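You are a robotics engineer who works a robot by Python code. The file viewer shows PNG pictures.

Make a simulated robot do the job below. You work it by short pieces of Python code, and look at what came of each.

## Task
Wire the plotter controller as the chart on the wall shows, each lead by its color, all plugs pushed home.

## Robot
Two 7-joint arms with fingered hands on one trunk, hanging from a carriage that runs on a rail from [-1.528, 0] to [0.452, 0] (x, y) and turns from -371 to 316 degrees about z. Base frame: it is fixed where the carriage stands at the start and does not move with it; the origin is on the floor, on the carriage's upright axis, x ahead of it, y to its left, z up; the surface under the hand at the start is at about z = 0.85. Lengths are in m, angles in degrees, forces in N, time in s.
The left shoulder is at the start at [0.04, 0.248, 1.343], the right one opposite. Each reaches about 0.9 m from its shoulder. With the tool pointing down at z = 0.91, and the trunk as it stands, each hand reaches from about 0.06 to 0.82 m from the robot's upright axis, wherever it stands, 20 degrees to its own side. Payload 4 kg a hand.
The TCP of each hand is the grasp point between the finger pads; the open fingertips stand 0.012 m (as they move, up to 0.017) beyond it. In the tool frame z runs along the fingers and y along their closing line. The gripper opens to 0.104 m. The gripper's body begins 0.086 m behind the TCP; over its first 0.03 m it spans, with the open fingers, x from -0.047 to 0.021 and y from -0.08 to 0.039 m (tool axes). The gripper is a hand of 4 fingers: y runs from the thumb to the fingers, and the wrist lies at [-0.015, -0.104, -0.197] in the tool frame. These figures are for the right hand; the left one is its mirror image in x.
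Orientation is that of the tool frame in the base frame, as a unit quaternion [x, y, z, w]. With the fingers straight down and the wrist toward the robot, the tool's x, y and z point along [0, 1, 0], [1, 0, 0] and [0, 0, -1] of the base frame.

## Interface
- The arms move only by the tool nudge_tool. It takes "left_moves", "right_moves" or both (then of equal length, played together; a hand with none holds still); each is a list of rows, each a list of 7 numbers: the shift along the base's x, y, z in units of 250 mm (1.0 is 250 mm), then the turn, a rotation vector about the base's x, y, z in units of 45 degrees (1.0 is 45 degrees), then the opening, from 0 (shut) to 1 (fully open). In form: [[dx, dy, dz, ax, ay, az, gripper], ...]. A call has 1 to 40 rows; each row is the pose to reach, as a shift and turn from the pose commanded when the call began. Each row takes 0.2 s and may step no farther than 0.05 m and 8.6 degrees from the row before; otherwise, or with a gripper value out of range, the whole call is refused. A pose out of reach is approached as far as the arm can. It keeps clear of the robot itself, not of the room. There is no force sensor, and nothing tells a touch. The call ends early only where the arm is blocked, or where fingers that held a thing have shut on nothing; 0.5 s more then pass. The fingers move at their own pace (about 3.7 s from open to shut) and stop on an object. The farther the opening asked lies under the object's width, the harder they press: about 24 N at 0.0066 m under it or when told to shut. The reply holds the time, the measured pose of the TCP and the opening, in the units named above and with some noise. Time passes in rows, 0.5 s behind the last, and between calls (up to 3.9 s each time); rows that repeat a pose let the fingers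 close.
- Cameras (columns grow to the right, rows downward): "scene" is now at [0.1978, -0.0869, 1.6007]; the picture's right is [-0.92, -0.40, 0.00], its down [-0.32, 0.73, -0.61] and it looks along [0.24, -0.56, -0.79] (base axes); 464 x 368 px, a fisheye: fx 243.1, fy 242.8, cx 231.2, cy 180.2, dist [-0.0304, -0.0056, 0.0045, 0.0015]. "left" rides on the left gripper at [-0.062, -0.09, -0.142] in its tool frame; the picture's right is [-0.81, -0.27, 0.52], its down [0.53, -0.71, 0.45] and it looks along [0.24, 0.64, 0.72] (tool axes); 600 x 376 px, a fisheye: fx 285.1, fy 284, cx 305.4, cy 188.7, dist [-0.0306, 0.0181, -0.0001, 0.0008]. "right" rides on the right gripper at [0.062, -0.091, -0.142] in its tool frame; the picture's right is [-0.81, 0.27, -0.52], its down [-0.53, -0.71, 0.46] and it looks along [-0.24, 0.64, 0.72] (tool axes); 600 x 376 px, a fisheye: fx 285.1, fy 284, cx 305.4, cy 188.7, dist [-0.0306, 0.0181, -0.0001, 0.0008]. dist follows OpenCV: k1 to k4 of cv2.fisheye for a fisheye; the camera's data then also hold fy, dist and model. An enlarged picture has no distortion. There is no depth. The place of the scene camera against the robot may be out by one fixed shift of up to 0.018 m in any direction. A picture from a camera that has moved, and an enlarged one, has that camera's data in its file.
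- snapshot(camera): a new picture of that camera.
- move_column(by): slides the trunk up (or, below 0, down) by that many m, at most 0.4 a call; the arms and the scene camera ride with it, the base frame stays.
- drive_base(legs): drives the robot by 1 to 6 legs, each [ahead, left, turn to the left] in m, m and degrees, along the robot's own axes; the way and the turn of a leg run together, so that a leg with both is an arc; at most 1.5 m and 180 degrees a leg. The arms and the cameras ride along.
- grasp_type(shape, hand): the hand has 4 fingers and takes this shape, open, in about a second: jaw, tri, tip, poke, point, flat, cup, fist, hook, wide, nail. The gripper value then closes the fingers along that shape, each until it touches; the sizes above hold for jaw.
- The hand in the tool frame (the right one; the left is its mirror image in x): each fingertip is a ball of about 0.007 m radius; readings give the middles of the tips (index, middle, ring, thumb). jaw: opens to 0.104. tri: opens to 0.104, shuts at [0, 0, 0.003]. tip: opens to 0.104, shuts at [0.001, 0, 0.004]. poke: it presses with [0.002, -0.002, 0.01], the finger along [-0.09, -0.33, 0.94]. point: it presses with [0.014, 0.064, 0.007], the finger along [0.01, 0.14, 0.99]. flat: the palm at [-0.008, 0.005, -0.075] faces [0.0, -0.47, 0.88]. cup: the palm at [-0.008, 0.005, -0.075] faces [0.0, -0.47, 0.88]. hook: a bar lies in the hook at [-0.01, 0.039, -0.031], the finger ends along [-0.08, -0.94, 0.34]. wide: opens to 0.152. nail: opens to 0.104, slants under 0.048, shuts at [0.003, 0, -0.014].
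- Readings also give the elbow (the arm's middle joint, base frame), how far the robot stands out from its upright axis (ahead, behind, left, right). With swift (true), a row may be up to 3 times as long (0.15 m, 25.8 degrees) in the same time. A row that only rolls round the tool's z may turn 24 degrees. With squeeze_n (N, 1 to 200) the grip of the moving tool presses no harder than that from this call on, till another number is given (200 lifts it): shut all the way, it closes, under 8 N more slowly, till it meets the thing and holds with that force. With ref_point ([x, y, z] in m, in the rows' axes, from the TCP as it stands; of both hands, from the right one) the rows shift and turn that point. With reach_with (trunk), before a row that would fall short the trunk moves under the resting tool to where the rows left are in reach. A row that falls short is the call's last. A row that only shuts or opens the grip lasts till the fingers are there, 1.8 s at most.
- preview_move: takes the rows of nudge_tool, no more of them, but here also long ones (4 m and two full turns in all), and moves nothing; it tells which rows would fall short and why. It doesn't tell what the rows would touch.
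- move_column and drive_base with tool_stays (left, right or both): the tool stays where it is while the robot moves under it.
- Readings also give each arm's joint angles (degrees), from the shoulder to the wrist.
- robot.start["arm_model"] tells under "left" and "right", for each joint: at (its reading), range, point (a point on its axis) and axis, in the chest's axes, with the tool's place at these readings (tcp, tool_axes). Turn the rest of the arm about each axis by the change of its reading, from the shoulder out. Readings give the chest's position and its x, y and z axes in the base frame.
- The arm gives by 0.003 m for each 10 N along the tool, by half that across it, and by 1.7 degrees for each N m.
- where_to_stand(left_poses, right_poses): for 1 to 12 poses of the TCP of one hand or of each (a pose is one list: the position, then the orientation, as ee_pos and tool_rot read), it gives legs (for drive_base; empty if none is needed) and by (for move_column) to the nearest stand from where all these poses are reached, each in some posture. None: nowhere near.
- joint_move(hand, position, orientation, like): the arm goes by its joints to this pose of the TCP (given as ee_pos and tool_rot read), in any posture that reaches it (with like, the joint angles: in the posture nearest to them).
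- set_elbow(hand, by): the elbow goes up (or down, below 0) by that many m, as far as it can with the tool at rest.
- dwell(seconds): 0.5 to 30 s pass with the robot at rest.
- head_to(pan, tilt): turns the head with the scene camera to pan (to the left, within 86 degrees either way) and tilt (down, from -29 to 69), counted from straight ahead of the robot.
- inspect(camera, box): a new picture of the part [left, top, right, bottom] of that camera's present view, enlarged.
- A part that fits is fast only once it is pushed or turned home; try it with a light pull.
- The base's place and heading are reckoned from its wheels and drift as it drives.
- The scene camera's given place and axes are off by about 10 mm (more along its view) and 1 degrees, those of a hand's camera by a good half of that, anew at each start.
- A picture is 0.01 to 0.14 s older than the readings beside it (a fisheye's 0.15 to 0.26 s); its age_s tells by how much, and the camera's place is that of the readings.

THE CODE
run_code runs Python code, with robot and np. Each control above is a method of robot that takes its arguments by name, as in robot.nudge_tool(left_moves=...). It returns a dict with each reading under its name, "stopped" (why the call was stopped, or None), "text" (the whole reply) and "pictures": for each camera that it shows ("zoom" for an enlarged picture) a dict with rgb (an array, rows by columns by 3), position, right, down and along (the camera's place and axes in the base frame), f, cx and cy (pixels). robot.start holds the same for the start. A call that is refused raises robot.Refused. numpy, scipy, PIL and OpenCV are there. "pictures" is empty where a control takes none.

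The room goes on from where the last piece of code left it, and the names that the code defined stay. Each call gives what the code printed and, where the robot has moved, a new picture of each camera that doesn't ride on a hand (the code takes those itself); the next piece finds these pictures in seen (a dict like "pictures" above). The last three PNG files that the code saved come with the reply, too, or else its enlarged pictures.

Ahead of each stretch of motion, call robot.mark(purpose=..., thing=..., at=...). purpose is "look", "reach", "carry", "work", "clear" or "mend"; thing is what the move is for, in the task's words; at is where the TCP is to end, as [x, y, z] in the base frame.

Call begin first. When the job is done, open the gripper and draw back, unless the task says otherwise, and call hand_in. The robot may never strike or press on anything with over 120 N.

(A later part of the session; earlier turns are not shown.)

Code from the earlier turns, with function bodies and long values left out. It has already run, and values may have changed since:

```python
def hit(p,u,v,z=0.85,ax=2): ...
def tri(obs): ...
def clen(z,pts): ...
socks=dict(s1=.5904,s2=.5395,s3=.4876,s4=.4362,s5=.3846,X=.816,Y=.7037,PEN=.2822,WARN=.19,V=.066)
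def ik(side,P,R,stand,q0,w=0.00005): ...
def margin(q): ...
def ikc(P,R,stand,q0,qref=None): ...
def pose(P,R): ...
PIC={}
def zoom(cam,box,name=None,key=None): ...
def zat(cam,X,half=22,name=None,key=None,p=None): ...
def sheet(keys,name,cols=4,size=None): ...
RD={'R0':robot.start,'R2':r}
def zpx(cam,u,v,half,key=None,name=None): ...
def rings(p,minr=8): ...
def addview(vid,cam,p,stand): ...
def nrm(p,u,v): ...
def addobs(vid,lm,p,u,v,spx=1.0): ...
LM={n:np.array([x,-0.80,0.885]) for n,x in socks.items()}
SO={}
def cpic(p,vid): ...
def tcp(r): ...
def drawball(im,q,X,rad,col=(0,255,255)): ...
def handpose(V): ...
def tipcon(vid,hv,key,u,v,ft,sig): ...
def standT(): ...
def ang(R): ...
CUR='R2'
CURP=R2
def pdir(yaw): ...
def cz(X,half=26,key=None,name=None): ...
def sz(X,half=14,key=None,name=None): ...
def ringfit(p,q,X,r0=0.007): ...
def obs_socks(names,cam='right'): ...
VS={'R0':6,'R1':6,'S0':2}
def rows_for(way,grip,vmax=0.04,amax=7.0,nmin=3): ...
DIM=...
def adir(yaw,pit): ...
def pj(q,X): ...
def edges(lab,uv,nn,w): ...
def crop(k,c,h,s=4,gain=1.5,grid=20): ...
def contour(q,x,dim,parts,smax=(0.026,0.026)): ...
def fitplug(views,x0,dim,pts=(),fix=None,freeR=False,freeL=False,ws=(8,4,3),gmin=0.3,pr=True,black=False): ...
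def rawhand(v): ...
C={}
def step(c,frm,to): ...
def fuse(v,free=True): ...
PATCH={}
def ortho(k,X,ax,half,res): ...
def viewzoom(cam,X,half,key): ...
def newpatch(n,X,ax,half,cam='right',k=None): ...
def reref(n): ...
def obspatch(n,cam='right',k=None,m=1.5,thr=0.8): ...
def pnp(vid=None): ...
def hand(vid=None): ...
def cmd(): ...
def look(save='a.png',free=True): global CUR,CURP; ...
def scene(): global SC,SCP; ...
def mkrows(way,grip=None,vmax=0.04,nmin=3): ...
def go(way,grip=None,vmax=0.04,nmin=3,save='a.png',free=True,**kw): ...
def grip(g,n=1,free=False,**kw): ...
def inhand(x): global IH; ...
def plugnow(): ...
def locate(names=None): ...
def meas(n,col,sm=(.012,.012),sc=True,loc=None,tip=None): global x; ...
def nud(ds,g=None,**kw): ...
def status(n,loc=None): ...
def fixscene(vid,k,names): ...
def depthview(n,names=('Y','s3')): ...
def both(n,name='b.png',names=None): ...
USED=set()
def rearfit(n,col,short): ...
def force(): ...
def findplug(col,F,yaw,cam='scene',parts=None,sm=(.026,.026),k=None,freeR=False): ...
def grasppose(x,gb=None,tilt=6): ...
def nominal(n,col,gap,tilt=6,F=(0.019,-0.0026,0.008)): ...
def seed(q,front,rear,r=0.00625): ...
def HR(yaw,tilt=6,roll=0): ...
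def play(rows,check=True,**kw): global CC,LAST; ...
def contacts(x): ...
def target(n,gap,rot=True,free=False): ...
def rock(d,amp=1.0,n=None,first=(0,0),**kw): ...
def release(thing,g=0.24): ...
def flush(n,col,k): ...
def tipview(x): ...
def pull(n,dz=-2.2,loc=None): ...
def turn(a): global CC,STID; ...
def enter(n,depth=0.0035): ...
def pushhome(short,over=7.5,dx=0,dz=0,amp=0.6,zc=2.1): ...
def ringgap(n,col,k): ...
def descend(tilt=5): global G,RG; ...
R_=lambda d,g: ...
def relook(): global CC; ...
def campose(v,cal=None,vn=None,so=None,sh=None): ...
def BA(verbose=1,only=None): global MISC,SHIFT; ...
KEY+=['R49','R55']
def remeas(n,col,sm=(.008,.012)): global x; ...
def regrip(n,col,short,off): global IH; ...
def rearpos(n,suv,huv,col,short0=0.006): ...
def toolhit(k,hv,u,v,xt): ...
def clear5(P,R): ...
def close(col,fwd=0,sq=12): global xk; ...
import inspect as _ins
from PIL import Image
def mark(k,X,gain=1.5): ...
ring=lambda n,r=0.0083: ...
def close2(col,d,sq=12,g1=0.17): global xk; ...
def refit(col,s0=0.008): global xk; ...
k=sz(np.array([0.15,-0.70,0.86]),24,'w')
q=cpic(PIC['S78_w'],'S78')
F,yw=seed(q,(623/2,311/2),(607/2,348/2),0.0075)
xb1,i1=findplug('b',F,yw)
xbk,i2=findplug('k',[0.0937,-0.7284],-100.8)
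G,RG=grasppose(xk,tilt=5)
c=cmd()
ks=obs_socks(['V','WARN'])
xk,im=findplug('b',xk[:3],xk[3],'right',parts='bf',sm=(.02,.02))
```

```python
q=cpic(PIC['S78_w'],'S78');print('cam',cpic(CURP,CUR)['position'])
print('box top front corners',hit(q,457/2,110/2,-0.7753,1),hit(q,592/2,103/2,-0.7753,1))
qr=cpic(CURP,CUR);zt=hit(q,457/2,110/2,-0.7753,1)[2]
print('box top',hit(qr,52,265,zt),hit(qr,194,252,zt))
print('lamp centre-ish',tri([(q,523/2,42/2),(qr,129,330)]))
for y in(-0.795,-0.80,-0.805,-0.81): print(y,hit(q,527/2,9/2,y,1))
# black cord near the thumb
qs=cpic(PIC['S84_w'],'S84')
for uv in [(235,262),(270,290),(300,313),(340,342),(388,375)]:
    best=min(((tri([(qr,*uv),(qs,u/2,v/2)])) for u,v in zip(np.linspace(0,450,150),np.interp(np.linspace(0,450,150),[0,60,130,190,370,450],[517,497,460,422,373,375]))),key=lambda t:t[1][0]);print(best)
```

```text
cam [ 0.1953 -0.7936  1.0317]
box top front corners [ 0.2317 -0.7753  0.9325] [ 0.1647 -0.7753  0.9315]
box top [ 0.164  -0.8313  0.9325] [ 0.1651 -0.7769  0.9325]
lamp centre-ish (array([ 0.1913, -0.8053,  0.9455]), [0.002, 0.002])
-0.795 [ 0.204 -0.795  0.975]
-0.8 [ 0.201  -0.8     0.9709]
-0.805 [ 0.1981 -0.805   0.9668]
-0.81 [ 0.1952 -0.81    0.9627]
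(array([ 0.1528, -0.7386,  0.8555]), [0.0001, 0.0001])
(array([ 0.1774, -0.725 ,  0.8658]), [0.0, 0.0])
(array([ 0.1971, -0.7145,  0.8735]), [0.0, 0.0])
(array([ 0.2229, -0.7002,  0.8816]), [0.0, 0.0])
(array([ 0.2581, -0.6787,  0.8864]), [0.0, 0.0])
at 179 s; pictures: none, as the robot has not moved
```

```python
for i in range(1,86):
    v='R%d'%i
    if v in RD and v in C:
        r=RD[v];T=np.array(r['right_fingertips']);A=np.array(r['chest axes'])
        print(v,r['time_s'],C[v][0].round(4),np.round(ang(C[v][1]),1),'z',r['right_ee_pos'][2],'gap',round((T[:2,1].mean()-T[3,1]-0.014)*1000,1),'i-m',round((T[0,1]-T[1,1])*1000,1),'thx',round(T[3,0]*1000,1),'N',round(-A[2,1]*17000))
TT=np.array([RD[v]['right_fingertips'] for v in RD if RD[v].get('right_shape')=='tri' and 0.004<RD[v]['right_grip_width']<0.014]);print(TT.mean(0),len(TT))
TT=np.array([RD[v]['right_fingertips'] for v in RD if RD[v].get('right_shape')=='tri' and 0.018<RD[v]['right_grip_width']<0.03]);print(TT.mean(0),len(TT))
```

```text
R2 11.2 [ 0.61  -0.645  1.   ] [20.  6.  0.] z 1.0006 gap 104.0 i-m -1.1 thx 0.0 N 0
R3 13.9 [ 0.6116 -0.6388  0.8792] [18.3  6.1  0.2] z 0.8785 gap 27.4 i-m 0.2 thx 0.0 N 2
R6 19.0 [ 0.5816 -0.6897  0.8952] [-0.2  5.9  0.2] z 0.8956 gap 6.2 i-m -2.3 thx -0.7 N 0
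R7 20.2 [ 0.5798 -0.7401  0.8954] [-3.7  6.6  0.2] z 0.896 gap 6.2 i-m -2.3 thx -0.7 N 0
R8 21.1 [ 0.5811 -0.7437  0.8957] [-3.7  6.6  0.2] z 0.8957 gap 6.2 i-m -2.3 thx -0.7 N 0
R9 22.0 [ 0.5818 -0.7487  0.8957] [-3.7  6.6  0.2] z 0.8961 gap 6.2 i-m -2.3 thx -0.7 N 8
R10 22.9 [ 0.5815 -0.7522  0.8957] [-3.7  6.6  0.2] z 0.8965 gap 6.3 i-m -2.0 thx -0.7 N 10
R11 24.1 [ 0.5814 -0.763   0.8957] [-3.7  6.6  0.2] z 0.8953 gap 5.1 i-m -2.0 thx -5.7 N 26
R12 25.1 [ 0.5821 -0.763   0.8972] [-3.7  6.6  0.2] z 0.8951 gap 4.6 i-m -2.2 thx -4.8 N 31
R13 26.0 [ 0.5815 -0.7565  0.8962] [-3.7  6.6  0.2] z 0.8958 gap 4.0 i-m -2.2 thx -4.2 N 8
R14 27.4 [ 0.5815 -0.7565  0.8962] [-3.7  6.6  0.2] z 0.8968 gap 21.8 i-m 0.4 thx -0.1 N 0
R15 28.4 [ 0.5812 -0.7495  0.8922] [-2.5  6.  -0. ] z 0.8925 gap 21.6 i-m 0.0 thx -0.1 N 0
R16 29.9 [ 0.5812 -0.7495  0.8922] [-2.5  6.  -0. ] z 0.8923 gap 7.2 i-m -1.9 thx -0.6 N 2
R17 31.0 [ 0.5822 -0.7545  0.8928] [-2.5  6.  -0. ] z 0.8904 gap 7.9 i-m -0.9 thx -1.3 N 19
R18 31.7 [ 0.5821 -0.7577  0.8944] [-2.5  6.  -0. ] z 0.8942 gap 7.9 i-m -1.1 thx -1.3 N 27
R19 33.0 [ 0.5821 -0.7612  0.8957] [-2.5  6.  -0. ] z 0.894 gap 7.1 i-m -0.2 thx -1.3 N 20
R20 34.0 [ 0.5827 -0.7642  0.8953] [-2.5  6.  -0. ] z 0.8927 gap 7.9 i-m -1.3 thx -2.3 N 31
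R21 35.2 [ 0.5818 -0.7562  0.8924] [-2.5  6.  -0. ] z 0.8926 gap 7.5 i-m -1.2 thx -1.4 N -2
R22 38.8 [ 0.5056 -0.6775  0.8607] [2.1 6.  4. ] z 0.8626 gap 25.2 i-m 0.1 thx -1.5 N -5
R23 40.5 [ 0.5056 -0.6775  0.8607] [2.1 6.  4. ] z 0.8633 gap 4.6 i-m -0.4 thx -0.1 N -7
R24 42.7 [ 0.3799 -0.7385  0.8954] [-3.  6.  4.] z 0.8937 gap -5.3 i-m 1.9 thx -0.4 N 0
R25 44.4 [ 0.3985 -0.7213  0.8602] [-18.   5.  -0.] z 0.863 gap 21.4 i-m -0.3 thx -0.8 N -3
R26 46.0 [ 0.3985 -0.7213  0.8602] [-18.   5.  -0.] z 0.8615 gap 7.9 i-m -1.6 thx -0.1 N -5
R27 47.6 [ 0.3811 -0.7374  0.8952] [-4.3  4.9  0. ] z 0.8969 gap 7.9 i-m -1.6 thx -0.1 N 0
R28 48.9 [ 0.3808 -0.7535  0.8947] [-3.9  8.3 -0.2] z 0.8938 gap 7.5 i-m -1.6 thx -1.0 N 7
R29 50.3 [ 0.3811 -0.762   0.8962] [-3.9  8.3 -0.2] z 0.8948 gap 7.5 i-m -2.6 thx -3.0 N 22
R30 51.5 [ 0.3815 -0.766   0.8968] [-3.9  8.3 -0.2] z 0.8949 gap 7.5 i-m -2.6 thx -3.0 N 24
R31 52.4 [ 0.3813 -0.758   0.8948] [-3.9  8.3 -0.2] z 0.8974 gap 6.7 i-m -0.9 thx -0.6 N -3
R32 56.1 [ 0.295  -0.5984  0.8605] [31.6  6.  -0. ] z 0.8621 gap 24.8 i-m 2.1 thx 0.3 N -7
R33 57.0 [ 0.2959 -0.5996  0.8605] [31.6  6.  -0. ] z 0.8625 gap 13.1 i-m -2.0 thx -0.3 N -7
R34 60.4 [ 0.5315 -0.7164  0.8947] [-3.4  5.8 -0.1] z 0.8954 gap 10.5 i-m -1.6 thx -0.5 N 0
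R35 61.7 [ 0.5307 -0.7345  0.8949] [-2.   5.9 -0.1] z 0.8948 gap 10.5 i-m -1.6 thx -0.5 N 0
R36 63.5 [ 0.5307 -0.7585  0.8963] [-2.   5.9 -0.1] z 0.8948 gap 9.0 i-m 0.4 thx -1.3 N 22
R37 65.0 [ 0.5304 -0.765   0.8972] [-2.   5.9 -0.1] z 0.8955 gap 7.2 i-m 0.4 thx -2.2 N 22
R38 65.8 [ 0.5304 -0.7572  0.895 ] [-2.   5.9 -0.1] z 0.896 gap 8.4 i-m 0.4 thx -1.0 N -2
R39 70.3 [ 0.2487 -0.6466  0.8807] [-47.8   6.   -0. ] z 0.8791 gap 27.1 i-m -0.1 thx -0.2 N 0
R40 71.6 [ 0.2462 -0.6464  0.8605] [-42.9   6.   -0. ] z 0.8619 gap 25.4 i-m 2.0 thx -0.2 N -2
R41 73.2 [ 0.2462 -0.6464  0.8605] [-42.9   6.   -0. ] z 0.8626 gap 11.2 i-m -1.8 thx 0.0 N -5
R42 76.2 [ 0.55 -0.56  1.07] [-22.   6.  -0.] z 1.0705 gap 11.3 i-m -1.0 thx -0.9 N 0
R43 77.9 [ 0.7503 -0.4809  1.07  ] [-0.2  6.  -0. ] z 1.0704 gap 11.3 i-m -1.0 thx -0.9 N -3
R44 81.1 [ 0.7998 -0.6928  0.8961] [-3.   5.2  0. ] z 0.8953 gap 11.4 i-m -1.1 thx 0.1 N 0
R45 83.1 [ 0.8008 -0.7348  0.8962] [-3.3  5.2  0. ] z 0.8975 gap 11.4 i-m -1.1 thx 0.1 N 0
R46 85.9 [ 0.8002 -0.7656  0.898 ] [-3.3  5.2  0. ] z 0.8951 gap 9.1 i-m -2.0 thx -3.3 N 26
R47 86.7 [ 0.8002 -0.7578  0.896 ] [-3.3  5.2  0. ] z 0.8961 gap 9.0 i-m -2.1 thx -1.7 N -3
R48 90.2 [ 0.6902 -0.623   0.8813] [22.5  5.  -0. ] z 0.881 gap 21.8 i-m -0.9 thx -0.5 N 0
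R49 92.6 [ 0.6915 -0.6184  0.8773] [22.3  5.   0. ] z 0.8773 gap 21.8 i-m -1.1 thx -0.5 N -2
R50 93.7 [ 0.6894 -0.6194  0.8605] [22.3  5.   0. ] z 0.8635 gap 21.7 i-m -0.9 thx -0.5 N -3
R51 95.5 [ 0.6894 -0.6194  0.8605] [22.3  5.   0. ] z 0.8638 gap 7.2 i-m -2.1 thx -0.4 N -8
R52 98.6 [ 0.7028 -0.6149  0.8602] [22.3  5.   0. ] z 0.861 gap 7.9 i-m -2.8 thx 0.2 N -5
R53 100.9 [ 0.687 -0.522  1.   ] [33.1  5.   0. ] z 1.0 gap 8.2 i-m -3.4 thx 0.2 N 0
R54 103.2 [ 0.2944 -0.5556  1.    ] [-7.  5.  0.] z 0.9998 gap 8.9 i-m -2.2 thx 0.5 N 2
R55 103.2 [ 0.2944 -0.5556  1.    ] [-7.  5.  0.] z 0.9998 gap 8.9 i-m -2.2 thx 0.5 N 2
R56 117.6 [ 0.2833 -0.7286  0.8965] [-6.   2.8  0.2] z 0.8965 gap 7.8 i-m -2.4 thx 0.1 N 0
R57 119.1 [ 0.2827 -0.7475  0.8955] [-4.8  4.4  0.1] z 0.8959 gap 7.8 i-m -2.4 thx 0.1 N 7
R58 120.7 [ 0.2819 -0.756   0.8967] [-4.8  4.4  0.1] z 0.8957 gap 3.3 i-m -1.3 thx -2.0 N 26
R59 122.3 [ 0.2822 -0.7505  0.8952] [-4.8  4.4  0.1] z 0.8948 gap 18.8 i-m 0.2 thx 0.8 N 0
R60 124.7 [ 0.2817 -0.7486  0.8929] [-3.  6. -0.] z 0.8946 gap 7.2 i-m -0.1 thx 0.6 N 0
R61 127.0 [ 0.2823 -0.7632  0.8955] [-3.  6. -0.] z 0.8922 gap 6.2 i-m -0.7 thx -4.1 N 37
R62 127.8 [ 0.2814 -0.7577  0.8969] [-3.  6. -0.] z 0.8943 gap 6.4 i-m -1.9 thx -4.1 N 14
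R63 128.4 [ 0.282  -0.7555  0.8979] [-3.  6. -0.] z 0.8969 gap 7.2 i-m -1.9 thx -3.0 N 10
R64 129.6 [ 0.282  -0.7555  0.8979] [-3.  6. -0.] z 0.8982 gap 18.6 i-m 0.1 thx -1.3 N 0
R65 132.3 [ 0.2816 -0.7482  0.8921] [-3.  6. -0.] z 0.8923 gap 7.0 i-m 0.5 thx -0.1 N 7
R66 133.9 [ 0.2824 -0.7567  0.8941] [-3.  6. -0.] z 0.8921 gap 6.7 i-m 0.9 thx -0.5 N 31
R67 135.2 [ 0.2836 -0.7617  0.8943] [-3.  6. -0.] z 0.8926 gap 7.0 i-m 1.6 thx -0.5 N 31
R68 136.5 [ 0.2828 -0.7535  0.8923] [-3.  6. -0.] z 0.8932 gap 6.6 i-m -1.6 thx -0.5 N -5
R69 140.2 [ 0.4219 -0.7042  0.8792] [38.6  5.  -0. ] z 0.8792 gap 21.8 i-m 0.1 thx 0.4 N 2
R70 141.4 [ 0.4207 -0.7015  0.8597] [38.9  5.   0. ] z 0.8606 gap 19.3 i-m 0.3 thx -0.3 N -7
R71 142.7 [ 0.4207 -0.7015  0.8597] [38.9  5.   0. ] z 0.8626 gap 7.6 i-m -0.5 thx 0.3 N -10
R72 145.7 [ 0.2013 -0.6797  1.02  ] [-2.  5.  0.] z 1.0195 gap 7.6 i-m -0.5 thx 0.3 N 0
R73 153.0 [ 0.072  -0.7381  0.8962] [-2.4  1.6  0.1] z 0.8963 gap 7.6 i-m -0.5 thx 0.3 N 2
R74 154.7 [ 0.071  -0.7536  0.8969] [-1.8  1.6 -0. ] z 0.8969 gap -4.9 i-m -1.6 thx 0.1 N 0
R75 156.3 [ 0.0638 -0.6646  0.8822] [-17.   5.  -0.] z 0.8826 gap 26.3 i-m 1.0 thx -0.5 N -2
R76 157.8 [ 0.0633 -0.663   0.8604] [-17.2   5.   -0. ] z 0.8617 gap 26.3 i-m 1.0 thx -0.5 N -3
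R77 159.0 [ 0.0634 -0.6656  0.8604] [-17.2   5.   -0. ] z 0.8612 gap 11.1 i-m 0.5 thx 0.8 N -2
R78 163.0 [ 0.436  -0.715   0.8933] [0.  4.9 0. ] z 0.8931 gap 12.0 i-m -1.5 thx 0.4 N 0
R79 164.6 [ 0.4342 -0.7374  0.8928] [-0.3  4.3  0. ] z 0.8931 gap 11.4 i-m -0.5 thx 0.4 N 2
R80 167.4 [ 0.434  -0.7665  0.8959] [-0.3  4.3  0. ] z 0.8944 gap 9.5 i-m -0.4 thx -6.3 N 36
R81 168.7 [ 0.434  -0.7595  0.8944] [-0.3  4.3  0. ] z 0.8939 gap 15.6 i-m -1.0 thx -5.8 N 5
R82 171.4 [ 0.4318 -0.7489  0.8931] [-3.  6. -0.] z 0.8914 gap 8.9 i-m -1.6 thx 1.8 N 5
R83 173.2 [ 0.4304 -0.7619  0.8958] [-3.  6. -0.] z 0.8931 gap 8.6 i-m -2.5 thx -0.9 N 26
R84 174.0 [ 0.4304 -0.7549  0.8932] [-3.  6. -0.] z 0.8925 gap 9.2 i-m -2.5 thx 0.4 N -3
R85 178.6 [ 0.1608 -0.6883  0.8822] [-39.5   5.   -0. ] z 0.8827 gap 26.8 i-m 0.2 thx 0.1 N 0
[[ 0.0083  0.0093  0.004 ]
 [-0.0091  0.0107  0.003 ]
 [-0.025  -0.0048 -0.0647]
 [-0.0011 -0.0118  0.0023]] 58
[[ 0.0087  0.0182  0.004 ]
 [-0.009   0.018   0.0037]
 [-0.0251 -0.0071 -0.0559]
 [-0.0006 -0.0189  0.0027]] 20
at 179 s; pictures: none, as the robot has not moved
```

```python
c=cmd();G=c[0]+0.0003*pdir(-38);G[2]=0.8605
go([(G,c[1])],vmax=0.012,free=False,save=None);VS[CUR]=np.array([1.5,1.5,1.5,4,4,4]);locate()
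xk,im=findplug('b',xk[:3],xk[3],'right',parts='bf',sm=(.012,.012));contacts(xk)
NOM=np.array([[0.0087,0.018,0.004],[-0.009,0.018,0.0037]])
P,R=hand();s_=[(P+R@NOM[i]-xk[:3])@adir(*xk[3:5]) for i in (0,1)];print(s_)
if s_[1]>-0.0278 and s_[0]<-0.007:
    play([[0,0,0,0,0,0,0]],False,squeeze_n=14);look(None,False);VS[CUR]=np.array([1.5,1.5,1.5,4,4,4]);locate();im2=refit('b',0.0095);sheet([im,im2],'b.png',2)
else: sheet([im],'b.png',1)
```

```text
t 179.9 stop None w 0.0254 [[0.009, 0.0201, 0.0032], [-0.0088, 0.0186, 0.0032], [-0.0253, -0.0075, -0.0563], [0.0001, -0.0208, 0.0028]] q [6.0, 109.0, -70.6, 84.9, -70.1, 67.9, -14.2]
R86 cmd [ 0.1593 -0.6888  0.8605] [-39.47   5.    -0.  ] pic-cmd [ 0.7 -1.3  2.5] read-cmd [ 0.7 -1.2  1.7] dang [-0.04  0.07  0.22]
[None, None, None, None, None, None, ('u0', 0.96, [-0.4, -0.7, 0.0]), ('u1', 0.98, [-0.7, -0.7, 0.0])]
pnp R86 [ 0.01 -0.02 -0.02] [-0.21  0.59 -0.48] chi2 0.2 n 2
F [ 0.1495 -0.7028  0.8574] yaw,pitch [-37.45   0.01] R,L [ 7.503 29.8  ] tip [ 0.1314 -0.7265  0.8574] sd [0.03 0.04 0.02] [0.23 0.05] cost 16.3
index s,lat,up [ -8.4 -20.4   2.3] | middle s,lat,up [-26.1 -18.2   0.8] | thumb s,lat,up [-15.8  20.8   1.8] | 
[np.float64(-0.008587399660656803), np.float64(-0.02623353932597825)]
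t 181.5 stop None w 0.0113 [[0.0089, 0.011, 0.0037], [-0.0095, 0.0117, 0.0029], [-0.0248, -0.0068, -0.0599], [0.0, -0.0124, 0.0015]] q [6.0, 109.0, -70.6, 84.8, -70.1, 67.7, -14.2]
R87 cmd [ 0.1593 -0.6888  0.8605] [-39.47   5.    -0.  ] pic-cmd [ 0.  -2.6  1.5] read-cmd [-0.3 -1.4  0.1] dang [-0.07  0.25  0.12]
[None, None, None, None, None, None, ('u0', 0.98, [-0.1, -0.3, 0.0]), ('u1', 0.99, [-0.1, -0.3, 0.0])]
pnp R87 [0.   0.   0.01] [ 0.02  0.33 -0.04] chi2 0.1 n 2
F [ 0.1505 -0.7041  0.8575] yaw,pitch [-35.85   0.01] R,L [ 7.514 29.8  ] tip [ 0.1331 -0.7282  0.8575] sd [0.03 0.04 0.02] [0.23 0.05] cost 13.3
F [ 0.1486 -0.7066  0.8574] yaw,pitch [-34.29  -0.  ] R,L [ 7.51 29.8 ] tip [ 0.1318 -0.7312  0.8574] sd [0.05 0.08 0.02] [0.47 0.05] cost 12.1
F [ 0.149  -0.7059  0.8574] yaw,pitch [-34.41   0.  ] R,L [ 7.511 29.8  ] tip [ 0.1321 -0.7305  0.8574] sd [0.06 0.07 0.02] [0.42 0.05] cost 13.6
index s,lat,up [-11.1 -12.1   0.9] | middle s,lat,up [-29.5 -11.1   0.1] | thumb s,lat,up [-18.   12.    2.3] | 
in hand F [ 0.0187 -0.0021  0.0055] axis [ 0.9916 -0.0914  0.0911]
at 181 s; pictures: scene, b.png
```

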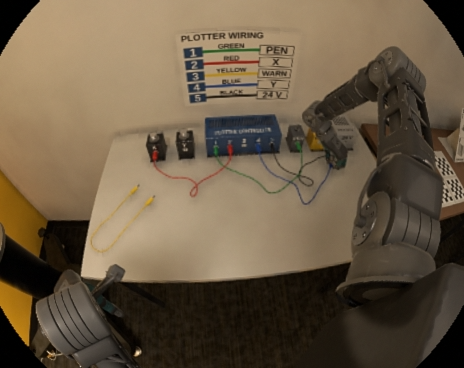

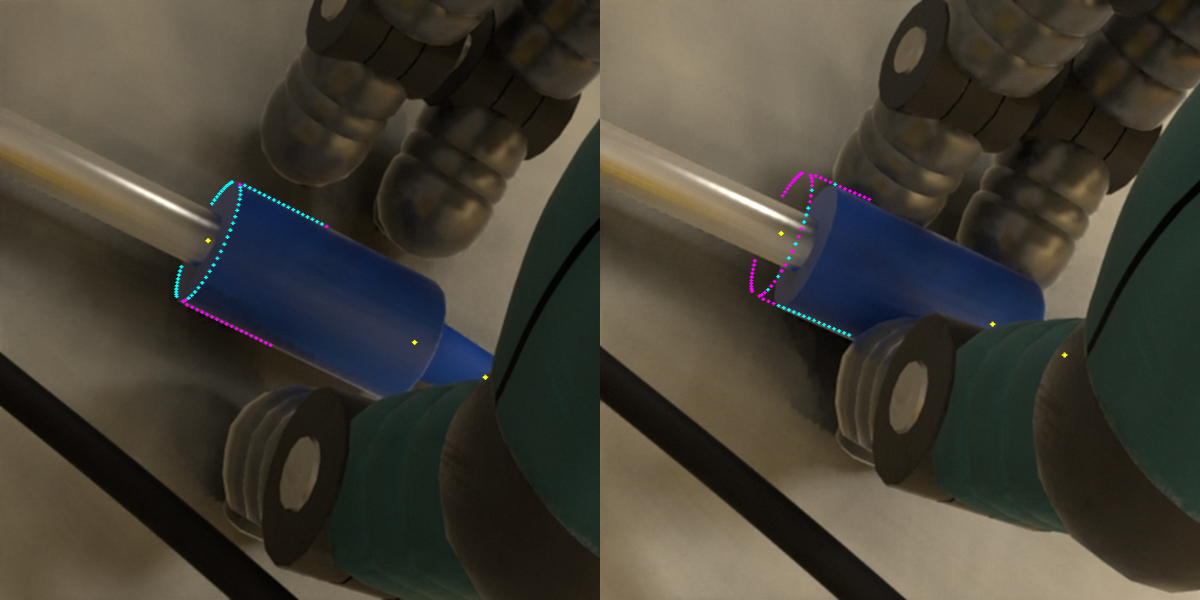

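```python
im2=refit('b',0.0075);sheet([im2],'b.png',1)
import types
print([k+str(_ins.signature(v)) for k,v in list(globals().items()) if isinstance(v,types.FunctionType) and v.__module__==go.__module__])
```

```text
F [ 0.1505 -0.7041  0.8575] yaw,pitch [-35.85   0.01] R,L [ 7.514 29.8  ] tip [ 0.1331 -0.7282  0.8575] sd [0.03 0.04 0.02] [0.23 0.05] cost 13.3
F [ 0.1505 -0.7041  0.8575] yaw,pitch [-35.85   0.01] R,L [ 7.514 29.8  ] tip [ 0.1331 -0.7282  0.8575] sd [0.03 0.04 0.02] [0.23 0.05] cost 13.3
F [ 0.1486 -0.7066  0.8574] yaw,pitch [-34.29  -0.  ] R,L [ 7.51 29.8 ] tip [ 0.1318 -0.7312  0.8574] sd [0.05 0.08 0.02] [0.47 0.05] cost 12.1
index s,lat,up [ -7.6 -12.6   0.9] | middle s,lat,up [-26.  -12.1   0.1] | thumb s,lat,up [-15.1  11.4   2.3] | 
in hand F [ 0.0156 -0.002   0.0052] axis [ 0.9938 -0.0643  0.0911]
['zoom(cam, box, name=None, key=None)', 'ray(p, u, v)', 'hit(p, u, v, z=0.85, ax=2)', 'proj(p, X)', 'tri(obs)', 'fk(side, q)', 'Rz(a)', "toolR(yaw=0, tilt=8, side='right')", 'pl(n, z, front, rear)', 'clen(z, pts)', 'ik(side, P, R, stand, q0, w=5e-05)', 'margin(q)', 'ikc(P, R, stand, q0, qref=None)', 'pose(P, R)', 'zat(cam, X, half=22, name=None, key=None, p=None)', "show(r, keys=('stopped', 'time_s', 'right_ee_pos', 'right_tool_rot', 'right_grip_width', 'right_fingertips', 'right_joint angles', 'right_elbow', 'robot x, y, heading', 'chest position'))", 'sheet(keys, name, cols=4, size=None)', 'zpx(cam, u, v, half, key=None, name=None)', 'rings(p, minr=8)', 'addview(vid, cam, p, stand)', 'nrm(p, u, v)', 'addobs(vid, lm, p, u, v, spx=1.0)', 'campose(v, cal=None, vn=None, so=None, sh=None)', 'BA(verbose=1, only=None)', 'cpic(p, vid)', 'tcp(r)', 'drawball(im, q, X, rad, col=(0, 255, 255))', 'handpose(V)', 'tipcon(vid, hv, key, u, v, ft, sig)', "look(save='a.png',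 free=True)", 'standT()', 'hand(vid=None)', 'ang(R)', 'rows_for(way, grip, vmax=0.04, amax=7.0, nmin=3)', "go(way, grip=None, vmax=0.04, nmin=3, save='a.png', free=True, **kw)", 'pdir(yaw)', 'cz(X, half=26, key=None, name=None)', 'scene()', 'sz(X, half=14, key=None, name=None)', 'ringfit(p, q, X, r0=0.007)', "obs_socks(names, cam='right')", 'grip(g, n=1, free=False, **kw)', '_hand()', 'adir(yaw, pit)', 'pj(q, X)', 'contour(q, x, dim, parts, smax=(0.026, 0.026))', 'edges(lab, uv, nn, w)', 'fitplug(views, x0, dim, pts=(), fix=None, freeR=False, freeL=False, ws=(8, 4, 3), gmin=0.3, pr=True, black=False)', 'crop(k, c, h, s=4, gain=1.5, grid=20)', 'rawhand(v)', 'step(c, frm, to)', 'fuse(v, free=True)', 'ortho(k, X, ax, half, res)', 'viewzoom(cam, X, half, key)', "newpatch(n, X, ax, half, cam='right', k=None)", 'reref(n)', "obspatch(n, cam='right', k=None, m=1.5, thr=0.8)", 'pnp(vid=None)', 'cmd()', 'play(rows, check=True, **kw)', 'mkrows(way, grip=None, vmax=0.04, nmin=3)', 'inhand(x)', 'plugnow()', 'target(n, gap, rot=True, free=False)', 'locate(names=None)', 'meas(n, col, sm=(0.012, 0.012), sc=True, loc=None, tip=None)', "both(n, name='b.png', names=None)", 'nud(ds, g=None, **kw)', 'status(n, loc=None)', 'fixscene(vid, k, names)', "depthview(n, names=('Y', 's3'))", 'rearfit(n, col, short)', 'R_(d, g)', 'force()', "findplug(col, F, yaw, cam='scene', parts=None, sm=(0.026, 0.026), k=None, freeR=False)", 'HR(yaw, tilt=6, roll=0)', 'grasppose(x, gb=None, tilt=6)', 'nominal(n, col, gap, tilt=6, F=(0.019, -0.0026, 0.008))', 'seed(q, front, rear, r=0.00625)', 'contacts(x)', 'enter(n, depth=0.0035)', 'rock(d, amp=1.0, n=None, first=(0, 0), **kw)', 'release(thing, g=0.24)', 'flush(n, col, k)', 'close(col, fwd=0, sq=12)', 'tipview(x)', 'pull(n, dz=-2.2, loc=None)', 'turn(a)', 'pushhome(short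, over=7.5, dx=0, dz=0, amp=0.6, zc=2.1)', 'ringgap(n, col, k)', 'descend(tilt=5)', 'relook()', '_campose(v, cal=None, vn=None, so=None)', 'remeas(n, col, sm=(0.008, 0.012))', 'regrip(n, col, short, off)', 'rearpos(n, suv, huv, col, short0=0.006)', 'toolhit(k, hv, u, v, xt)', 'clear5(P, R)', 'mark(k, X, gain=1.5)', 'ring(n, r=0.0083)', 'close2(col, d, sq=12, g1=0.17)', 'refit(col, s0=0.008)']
at 181 s; pictures: b.png
```

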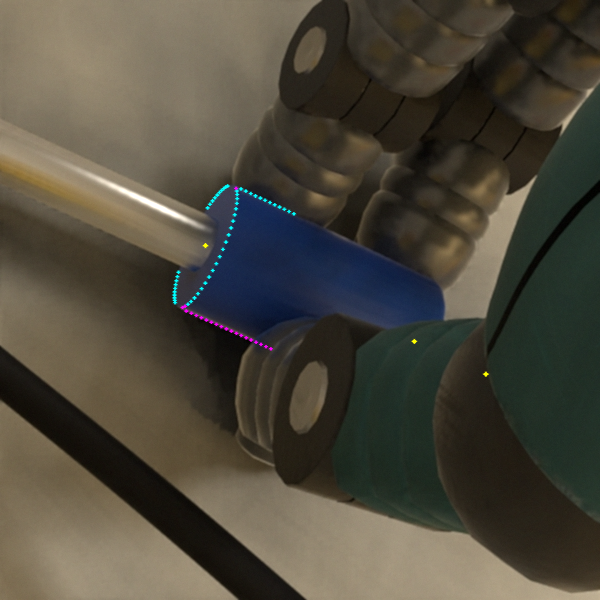

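```python
Y1=np.array([0.858,-0.656,0.861])-0.032*pdir(-41);Y2=np.array([0.795,-0.6065,0.861])-0.032*pdir(-44)
tg={'Y':(LM['Y']+[0,0.012,0.005],HR(-3,5)),'y1':(Y1,HR(-43,5)),'y2':(Y2,HR(-46,5)),'y1b':(Y1,HR(-10,5)),'y2b':(Y2,HR(-10,5)),'s3':(LM['s3']+[0,0.012,0.005],HR(-3,5)),'WARN':(LM['WARN']+[0,0.012,0.005],HR(-3,5))}
for h in(-28,-18,-10,0,8,14,20):
    out=[]
    for n,(P,R) in tg.items():
        q,e,el=ikc(P,R,(0.4445,h,1.254),np.array([0,95,-30,70,-90,85,-15.]))
        out.append('%s e%.1f m%.0f q4 %.0f q6 %.0f'%(n,e*1000,margin(q),q[3],q[5]) if e<0.003 else n+' --')
    print(h,' | '.join(out))
```

```text
-28 Y e2.4 m12 q4 14 q6 101 | y1 -- | y2 -- | y1b -- | y2b e2.6 m8 q4 14 q6 107 | s3 e0.1 m15 q4 76 q6 100 | WARN e0.0 m34 q4 88 q6 59
-18 Y e0.1 m14 q4 45 q6 101 | y1 -- | y2 e0.2 m10 q4 31 q6 105 | y1b -- | y2b e0.1 m13 q4 48 q6 102 | s3 e0.1 m34 q4 83 q6 81 | WARN e0.0 m29 q4 89 q6 43
-10 Y e0.1 m14 q4 56 q6 101 | y1 -- | y2 e0.1 m15 q4 49 q6 100 | y1b -- | y2b e0.1 m14 q4 61 q6 101 | s3 e0.0 m36 q4 87 q6 72 | WARN e0.0 m30 q4 87 q6 29
0 Y e0.1 m16 q4 65 q6 99 | y1 -- | y2 e0.1 m17 q4 62 q6 98 | y1b e0.1 m13 q4 41 q6 102 | y2b e0.1 m14 q4 73 q6 101 | s3 e0.0 m30 q4 89 q6 59 | WARN e0.0 m39 q4 83 q6 22
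8 Y e0.0 m36 q4 69 q6 79 | y1 e0.2 m11 q4 34 q6 104 | y2 e0.1 m20 q4 69 q6 95 | y1b e0.1 m14 q4 52 q6 101 | y2b e0.1 m16 q4 79 q6 99 | s3 e0.0 m29 q4 89 q6 46 | WARN e0.1 m32 q4 77 q6 29
14 Y e0.0 m38 q4 70 q6 71 | y1 e0.1 m14 q4 41 q6 101 | y2 e0.1 m29 q4 72 q6 86 | y1b e0.1 m16 q4 58 q6 99 | y2b e0.1 m30 q4 83 q6 85 | s3 e0.0 m31 q4 87 q6 39 | WARN e0.1 m25 q4 71 q6 37
20 Y e0.0 m37 q4 70 q6 63 | y1 e0.1 m17 q4 45 q6 98 | y2 e0.0 m37 q4 74 q6 78 | y1b e0.1 m21 q4 62 q6 94 | y2b e0.0 m39 q4 85 q6 76 | s3 e0.0 m37 q4 84 q6 35 | WARN e0.1 m18 q4 64 q6 43
at 181 s; pictures: none, as the robot has not moved
```

```python
robot.mark(purpose='carry',thing='blue plug to socket Y',at=(LM['Y']+[0,0.06,0.005]).tolist())
c=cmd()
go([(c[0]+[0.004,0.008,0.025],c[1]),(np.array([0.19,-0.62,0.97]),c[1]),(np.array([0.26,-0.55,1.06]),HR(-43,5))],save=None)
turn(42.5)
ks=obs_socks(['Y','s3'],'scene');ks+=obs_socks(['Y','s3'])
print([obspatch(n) for n in PATCH]);print([obspatch(n,'scene') for n in PATCH])
k=sz(np.array([0.6,-0.62,0.88]),70,'w');Image.fromarray(PIC[k]['rgb']).resize((928,928),Image.LANCZOS).save('c.png')
sheet([mark(k_,ring(k_.split('_')[1])) for k_ in ks],'b.png',2)
```

```text
t 183.8 stop None w 0.0106 [[0.009, 0.0103, 0.0041], [-0.0095, 0.0117, 0.0029], [-0.0244, -0.0049, -0.0659], [0.0, -0.0124, 0.0015]] q [28.3, 140.7, -63.1, 126.5, -64.3, 88.1, 4.4]
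R88 cmd [ 0.26 -0.55  1.06] [-43.   5.  -0.] pic-cmd [ 1.5 -1.7  1.5] read-cmd [ 0.2 -1.1 -0.3] dang [0.16 0.43 0.14]
stopped None
time_s 186.3
right_ee_pos [0.6784, -0.5327, 1.0583]
right_grip_width 0.0108
robot x, y, heading [0.4416, 0.0001, 13.8]
chest position [0.4457, -0.0008, 1.2539]
R89 cmd [ 0.6765 -0.5309  1.06  ] [-0.81  5.   -0.  ] pic-cmd [ 1.8 -1.6  0.3] read-cmd [ 0.6 -2.1 -1.7] dang [ 0.16  0.03 -0.08]
S89_Y off mm [-1.65  0.   -0.94] px [2.5 2.8] r 6.9 inl 0.29
S89_s3 off mm [-4.17  0.    1.98] px [12.7  1.5] r 8.1 inl 0.97
R89_Y off mm [-3.2   0.    0.43] px [ 19.3 -17.2] r 8.33 inl 1.0
R89_s3 off mm [-3.48  0.   -0.46] px [12.6 -7.9] r 8.14 inl 1.0
[('t0', 0.98, [-3.2, 0.1, 0.0]), ('t1', 0.98, [-3.1, 0.2, 0.0]), ('t2', 0.98, [-3.1, 0.3, 0.0]), ('t3', 0.97, [-3.0, 0.4, 0.0]), ('t4', 0.98, [-2.9, 0.5, 0.0]), ('t5', 0.99, [-2.9, 0.6, 0.0]), ('u0', 0.94, [-1.9, 1.3, 0.0]), ('u1', 0.94, [-1.9, 1.4, 0.0])]
[('t0', 0.97, [-4.7, -2.5, 0.0]), ('t1', 0.96, [-4.8, -2.5, 0.0]), ('t2', 0.97, [-4.7, -2.5, 0.0]), ('t3', 0.77), ('t4', 0.11), ('t5', 0.15), None, None]
at 186 s; pictures: scene, a.png, c.png, b.png
```

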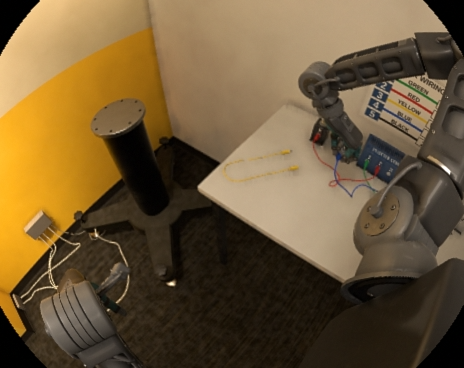

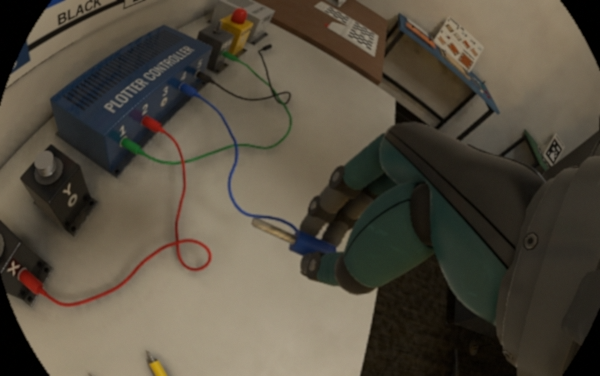

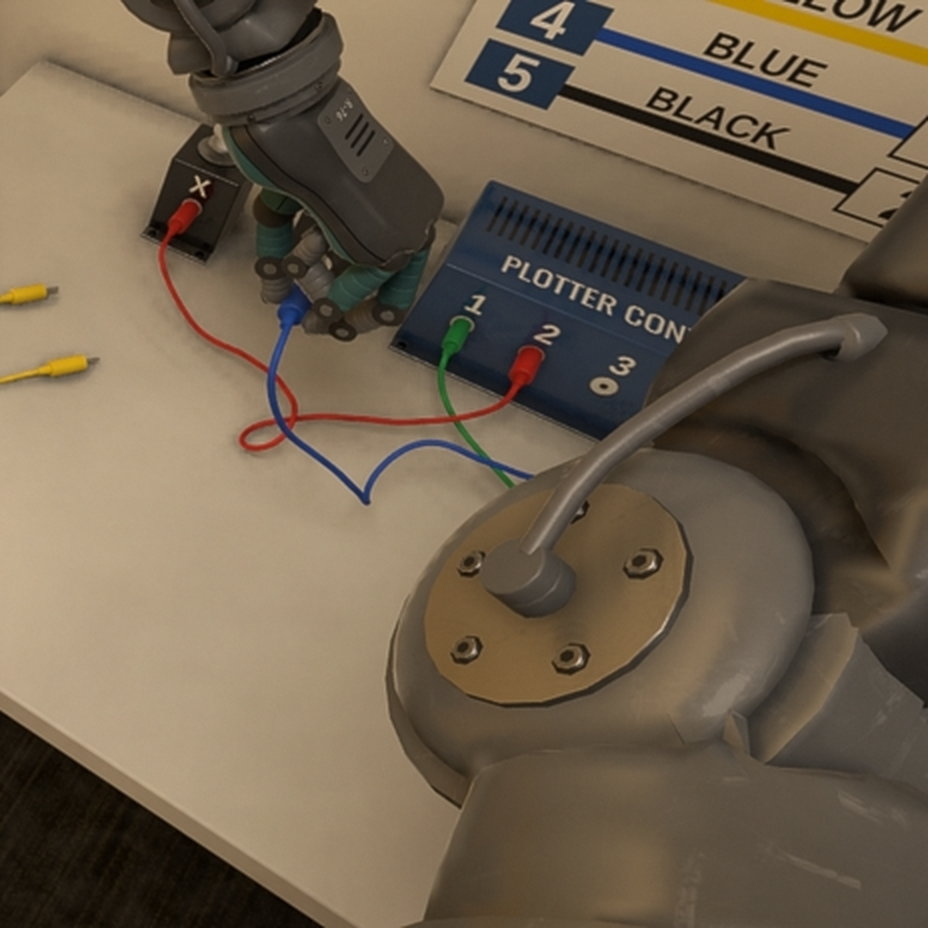

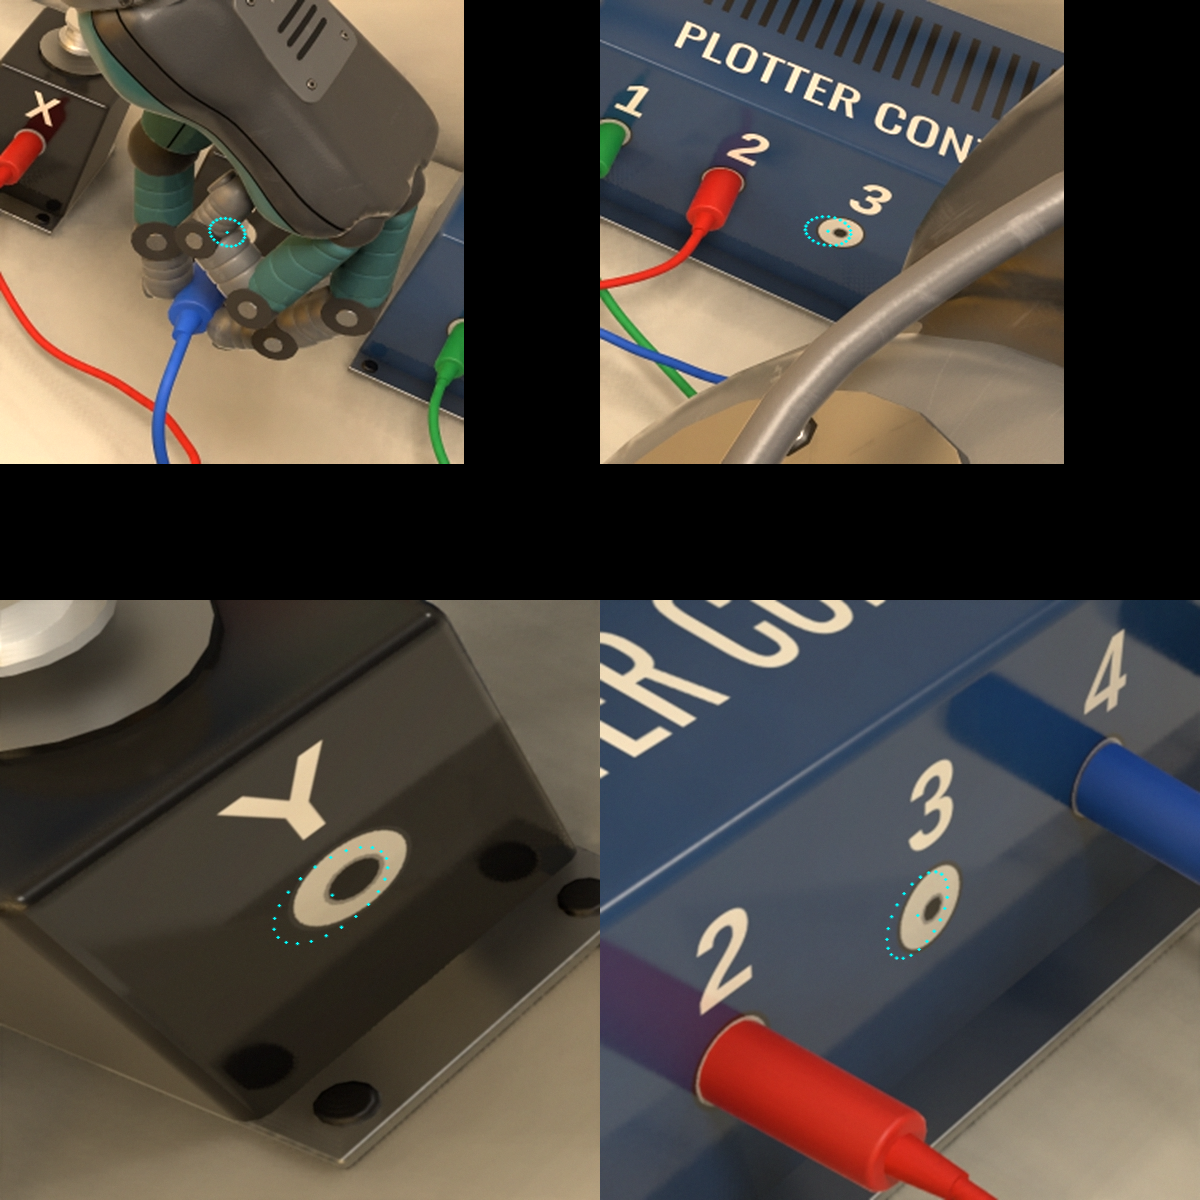

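```python
old={n:LM[n].copy() for n in socks}
KEY+=['R89','S89'];BA(1,KEY)
print({n:((LM[n]-old[n])*1000).round(2).tolist() for n in socks});print(SO)
ims=[]
for n,col in(('s4','b'),('s2','r'),('s1','g'),('s5','k'),('PEN','g')):
    try:
        k=cz(LM[n]+[0,0.01,0],16,'F'+n);ims.append(flush(n,col,k));ringgap(n,col,k)
    except Exception as e: print(n,e)
sheet(ims,'b.png',3)
```

```text
chi2 47.4 n 645 221 shift [-0.0062  0.007   0.    ]
scene [-0.048  -0.2791  0.2478] [-0.007  0.011  0.008  0.   ]
right [ 0.1425 -0.1436  0.0813] [-0.0066 -0.0033 -0.0052 -0.0003]
stands {0: array([-0.0002,  0.0006, -0.0003]), 2: array([ 0.0013, -0.0002, -0.0004]), 3: array([-0.0007,  0.0004, -0.0001]), 4: array([0.0013, 0.0004, 0.002 ])}
table,sockz,y,slope [ 0.85    0.8901 -0.7752 -0.0024]
{'s1': [-0.15, -0.09, 0.15], 's2': [-0.15, 0.01, 0.15], 's3': [-0.16, 0.11, 0.15], 's4': [-0.16, 0.21, 0.15], 's5': [-0.15, 0.32, 0.16], 'X': [-0.14, -0.55, 0.16], 'Y': [-0.13, -0.31, 0.15], 'PEN': [-0.09, 0.53, 0.16], 'WARN': [-0.09, 0.7, 0.15], 'V': [-0.1, 0.95, 0.16]}
{0: array([-0.0002,  0.0006, -0.0003]), 2: array([ 0.0013, -0.0002, -0.0004]), 3: array([-0.0007,  0.0004, -0.0001]), 4: array([0.0013, 0.0004, 0.002 ])}
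s4 front-face mm [-0.   -0.88 -0.06] [2.6 3.1]
s4 ring r 8.27 gap mm 0.43 inl 0.22
s2 front-face mm [ 0.02 -0.83  0.03] [1.7 3.2]
s2 ring r 7.91 gap mm 0.6 inl 0.28
s1 front-face mm [0.   0.14 0.05] [-0.2  0.1]
s1 ring r 7.24 gap mm 0.43 inl 0.14
s5 front-face mm [-0.03 -1.55 -0.03] [5.3 5.2]
s5 ring r 7.27 gap mm 0.13 inl 0.18
PEN front-face mm [-0.1  -1.42  0.11] [5.8 3.9]
PEN ring r 6.9 gap mm 0.38 inl 0.26
at 186 s; pictures: b.png
```

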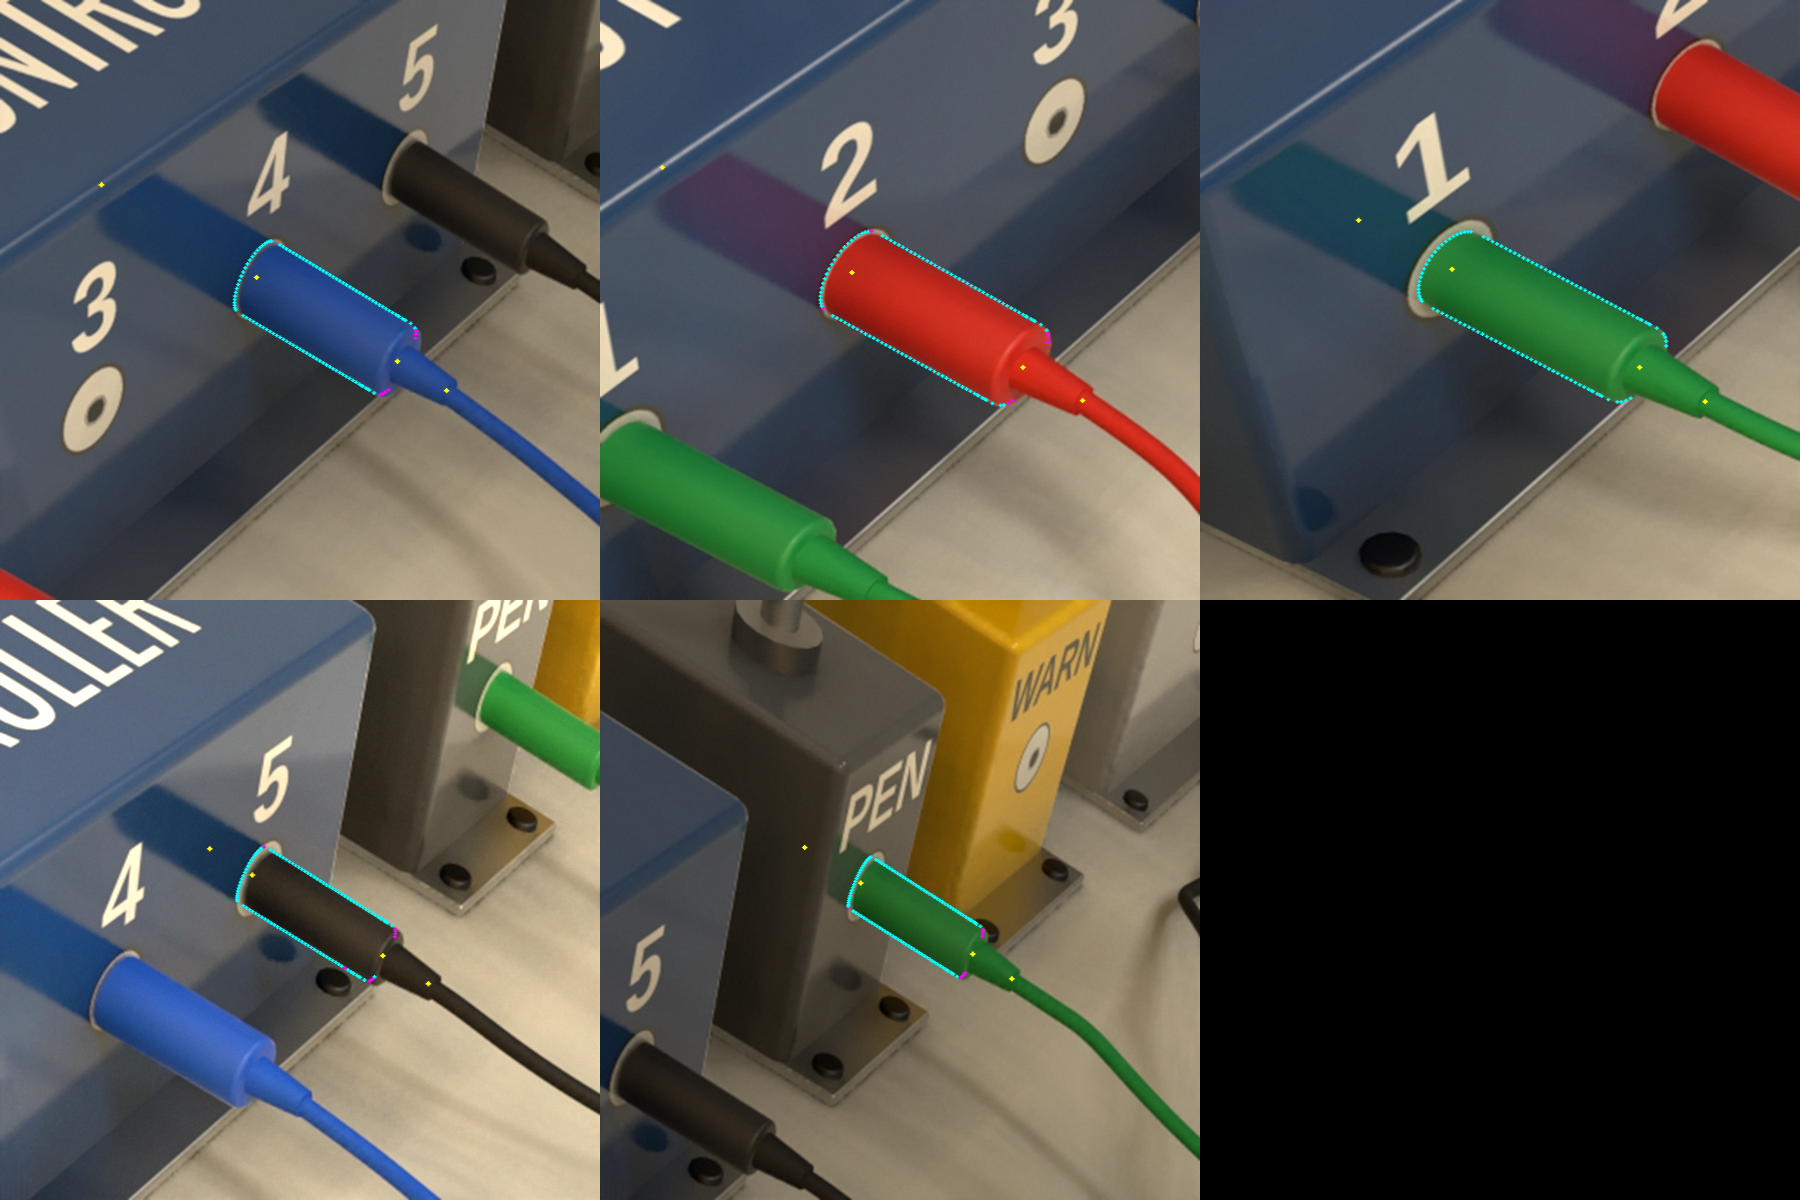

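```python
xp=plugnow();k1=cz(xp[:3],30,'p');xa,i3=fitplug([(k1,'bf',(.008,.012),1)],xp,DIM['b']);print(xp);inhand(xa);contacts(xa)
T=target('Y',0.035,free=True);print(T[0],ang(T[1]))
go([(T[0]+[-0.003,0.04,0.09],T[1]),(T[0]+[0,0.003,0.025],T[1]),T])
VS[CUR]=np.array([1.5,1.5,1.5,4,4,4]);ks=obs_socks(['Y','s3']);ks+=obs_socks(['Y','s3'],'scene');pnp(SC)
meas('Y','b',(.008,.012))
sheet([mark(k_,ring(k_.split('_')[1])) for k_ in ks],'c.png',2)
```

```text
F [ 0.6819 -0.5468  1.0542] yaw,pitch [3.27 0.12] R,L [ 7.52 29.8 ] tip [ 0.6836 -0.5765  1.0543] sd [0.28 0.13 0.49] [0.16 0.17] cost 4.6
[ 0.6823 -0.5472  1.0558  3.0901 -0.1371]
in hand F [ 0.015  -0.0016  0.0068] axis [ 0.994  -0.0674  0.0866]
index s,lat,up [ -7.  -11.5   2.2] | middle s,lat,up [-25.6 -11.6   1.7] | thumb s,lat,up [-15.4  12.    2.7] | 
[ 0.6922 -0.6953  0.8955] [-4.01  4.98  0.  ]
t 188.4 stop None w 0.0108 [[0.009, 0.0103, 0.0041], [-0.0095, 0.0117, 0.0029], [-0.0244, -0.0049, -0.0659], [-0.0011, -0.0132, 0.0015]] q [22.1, 112.3, -79.6, 86.6, -70.7, 75.3, -11.3]
R90 cmd [ 0.6922 -0.6953  0.8955] [-4.01  4.98  0.  ] pic-cmd [ 3.  -2.7  1.7] read-cmd [ 0.7 -1.6 -0.2] dang [ 0.28 -0.17 -0.2 ]
R90_Y off mm [-0.24  0.   -0.36] px [ 0.6 -0.2] r 7.06 inl 0.19
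R90_s3 off mm [1.73 0.   2.37] px [  3.9 -10. ] r 7.28 inl 0.14
S90_Y off mm [ 0.94  0.   -0.39] px [-2.2 -0.2] r 6.8 inl 0.25
S90_s3 off mm [-0.41  0.    0.36] px [ 1.5 -0.1] r 6.49 inl 0.19
no obs
[('t0', 0.98, [0.9, 1.8, 0.0]), ('t1', 0.97, [0.6, 1.8, 0.0]), ('t2', 0.96, [0.1, 1.8, 0.0]), ('t3', 0.97, [-0.5, 1.7, 0.0]), None, None, None, None]
pnp R90 [-0.03 -0.15  0.02] [-1.95 -1.81  0.1 ] chi2 2.8 n 4
pred tip-sock [-0.43 32.01  0.19] [ 0.03 -0.05]
F [ 0.6922 -0.7135  0.8897] yaw,pitch [ 0.91 -0.86] R,L [ 7.52 29.8 ] tip [ 0.6927 -0.7433  0.8892] sd [0.28 0.16 0.5 ] [0.15 0.17] cost 4.3
F [ 0.6932 -0.714   0.8915] yaw,pitch [ 0.76 -1.09] R,L [ 7.499 29.8  ] tip [ 0.6936 -0.7438  0.8909] sd [0.1  0.06 0.17] [0.15 0.16] cost 16.5
meas tip-sock [ 1.   31.91  0.85]
at 189 s; pictures: scene, a.png, b.png, c.png
```

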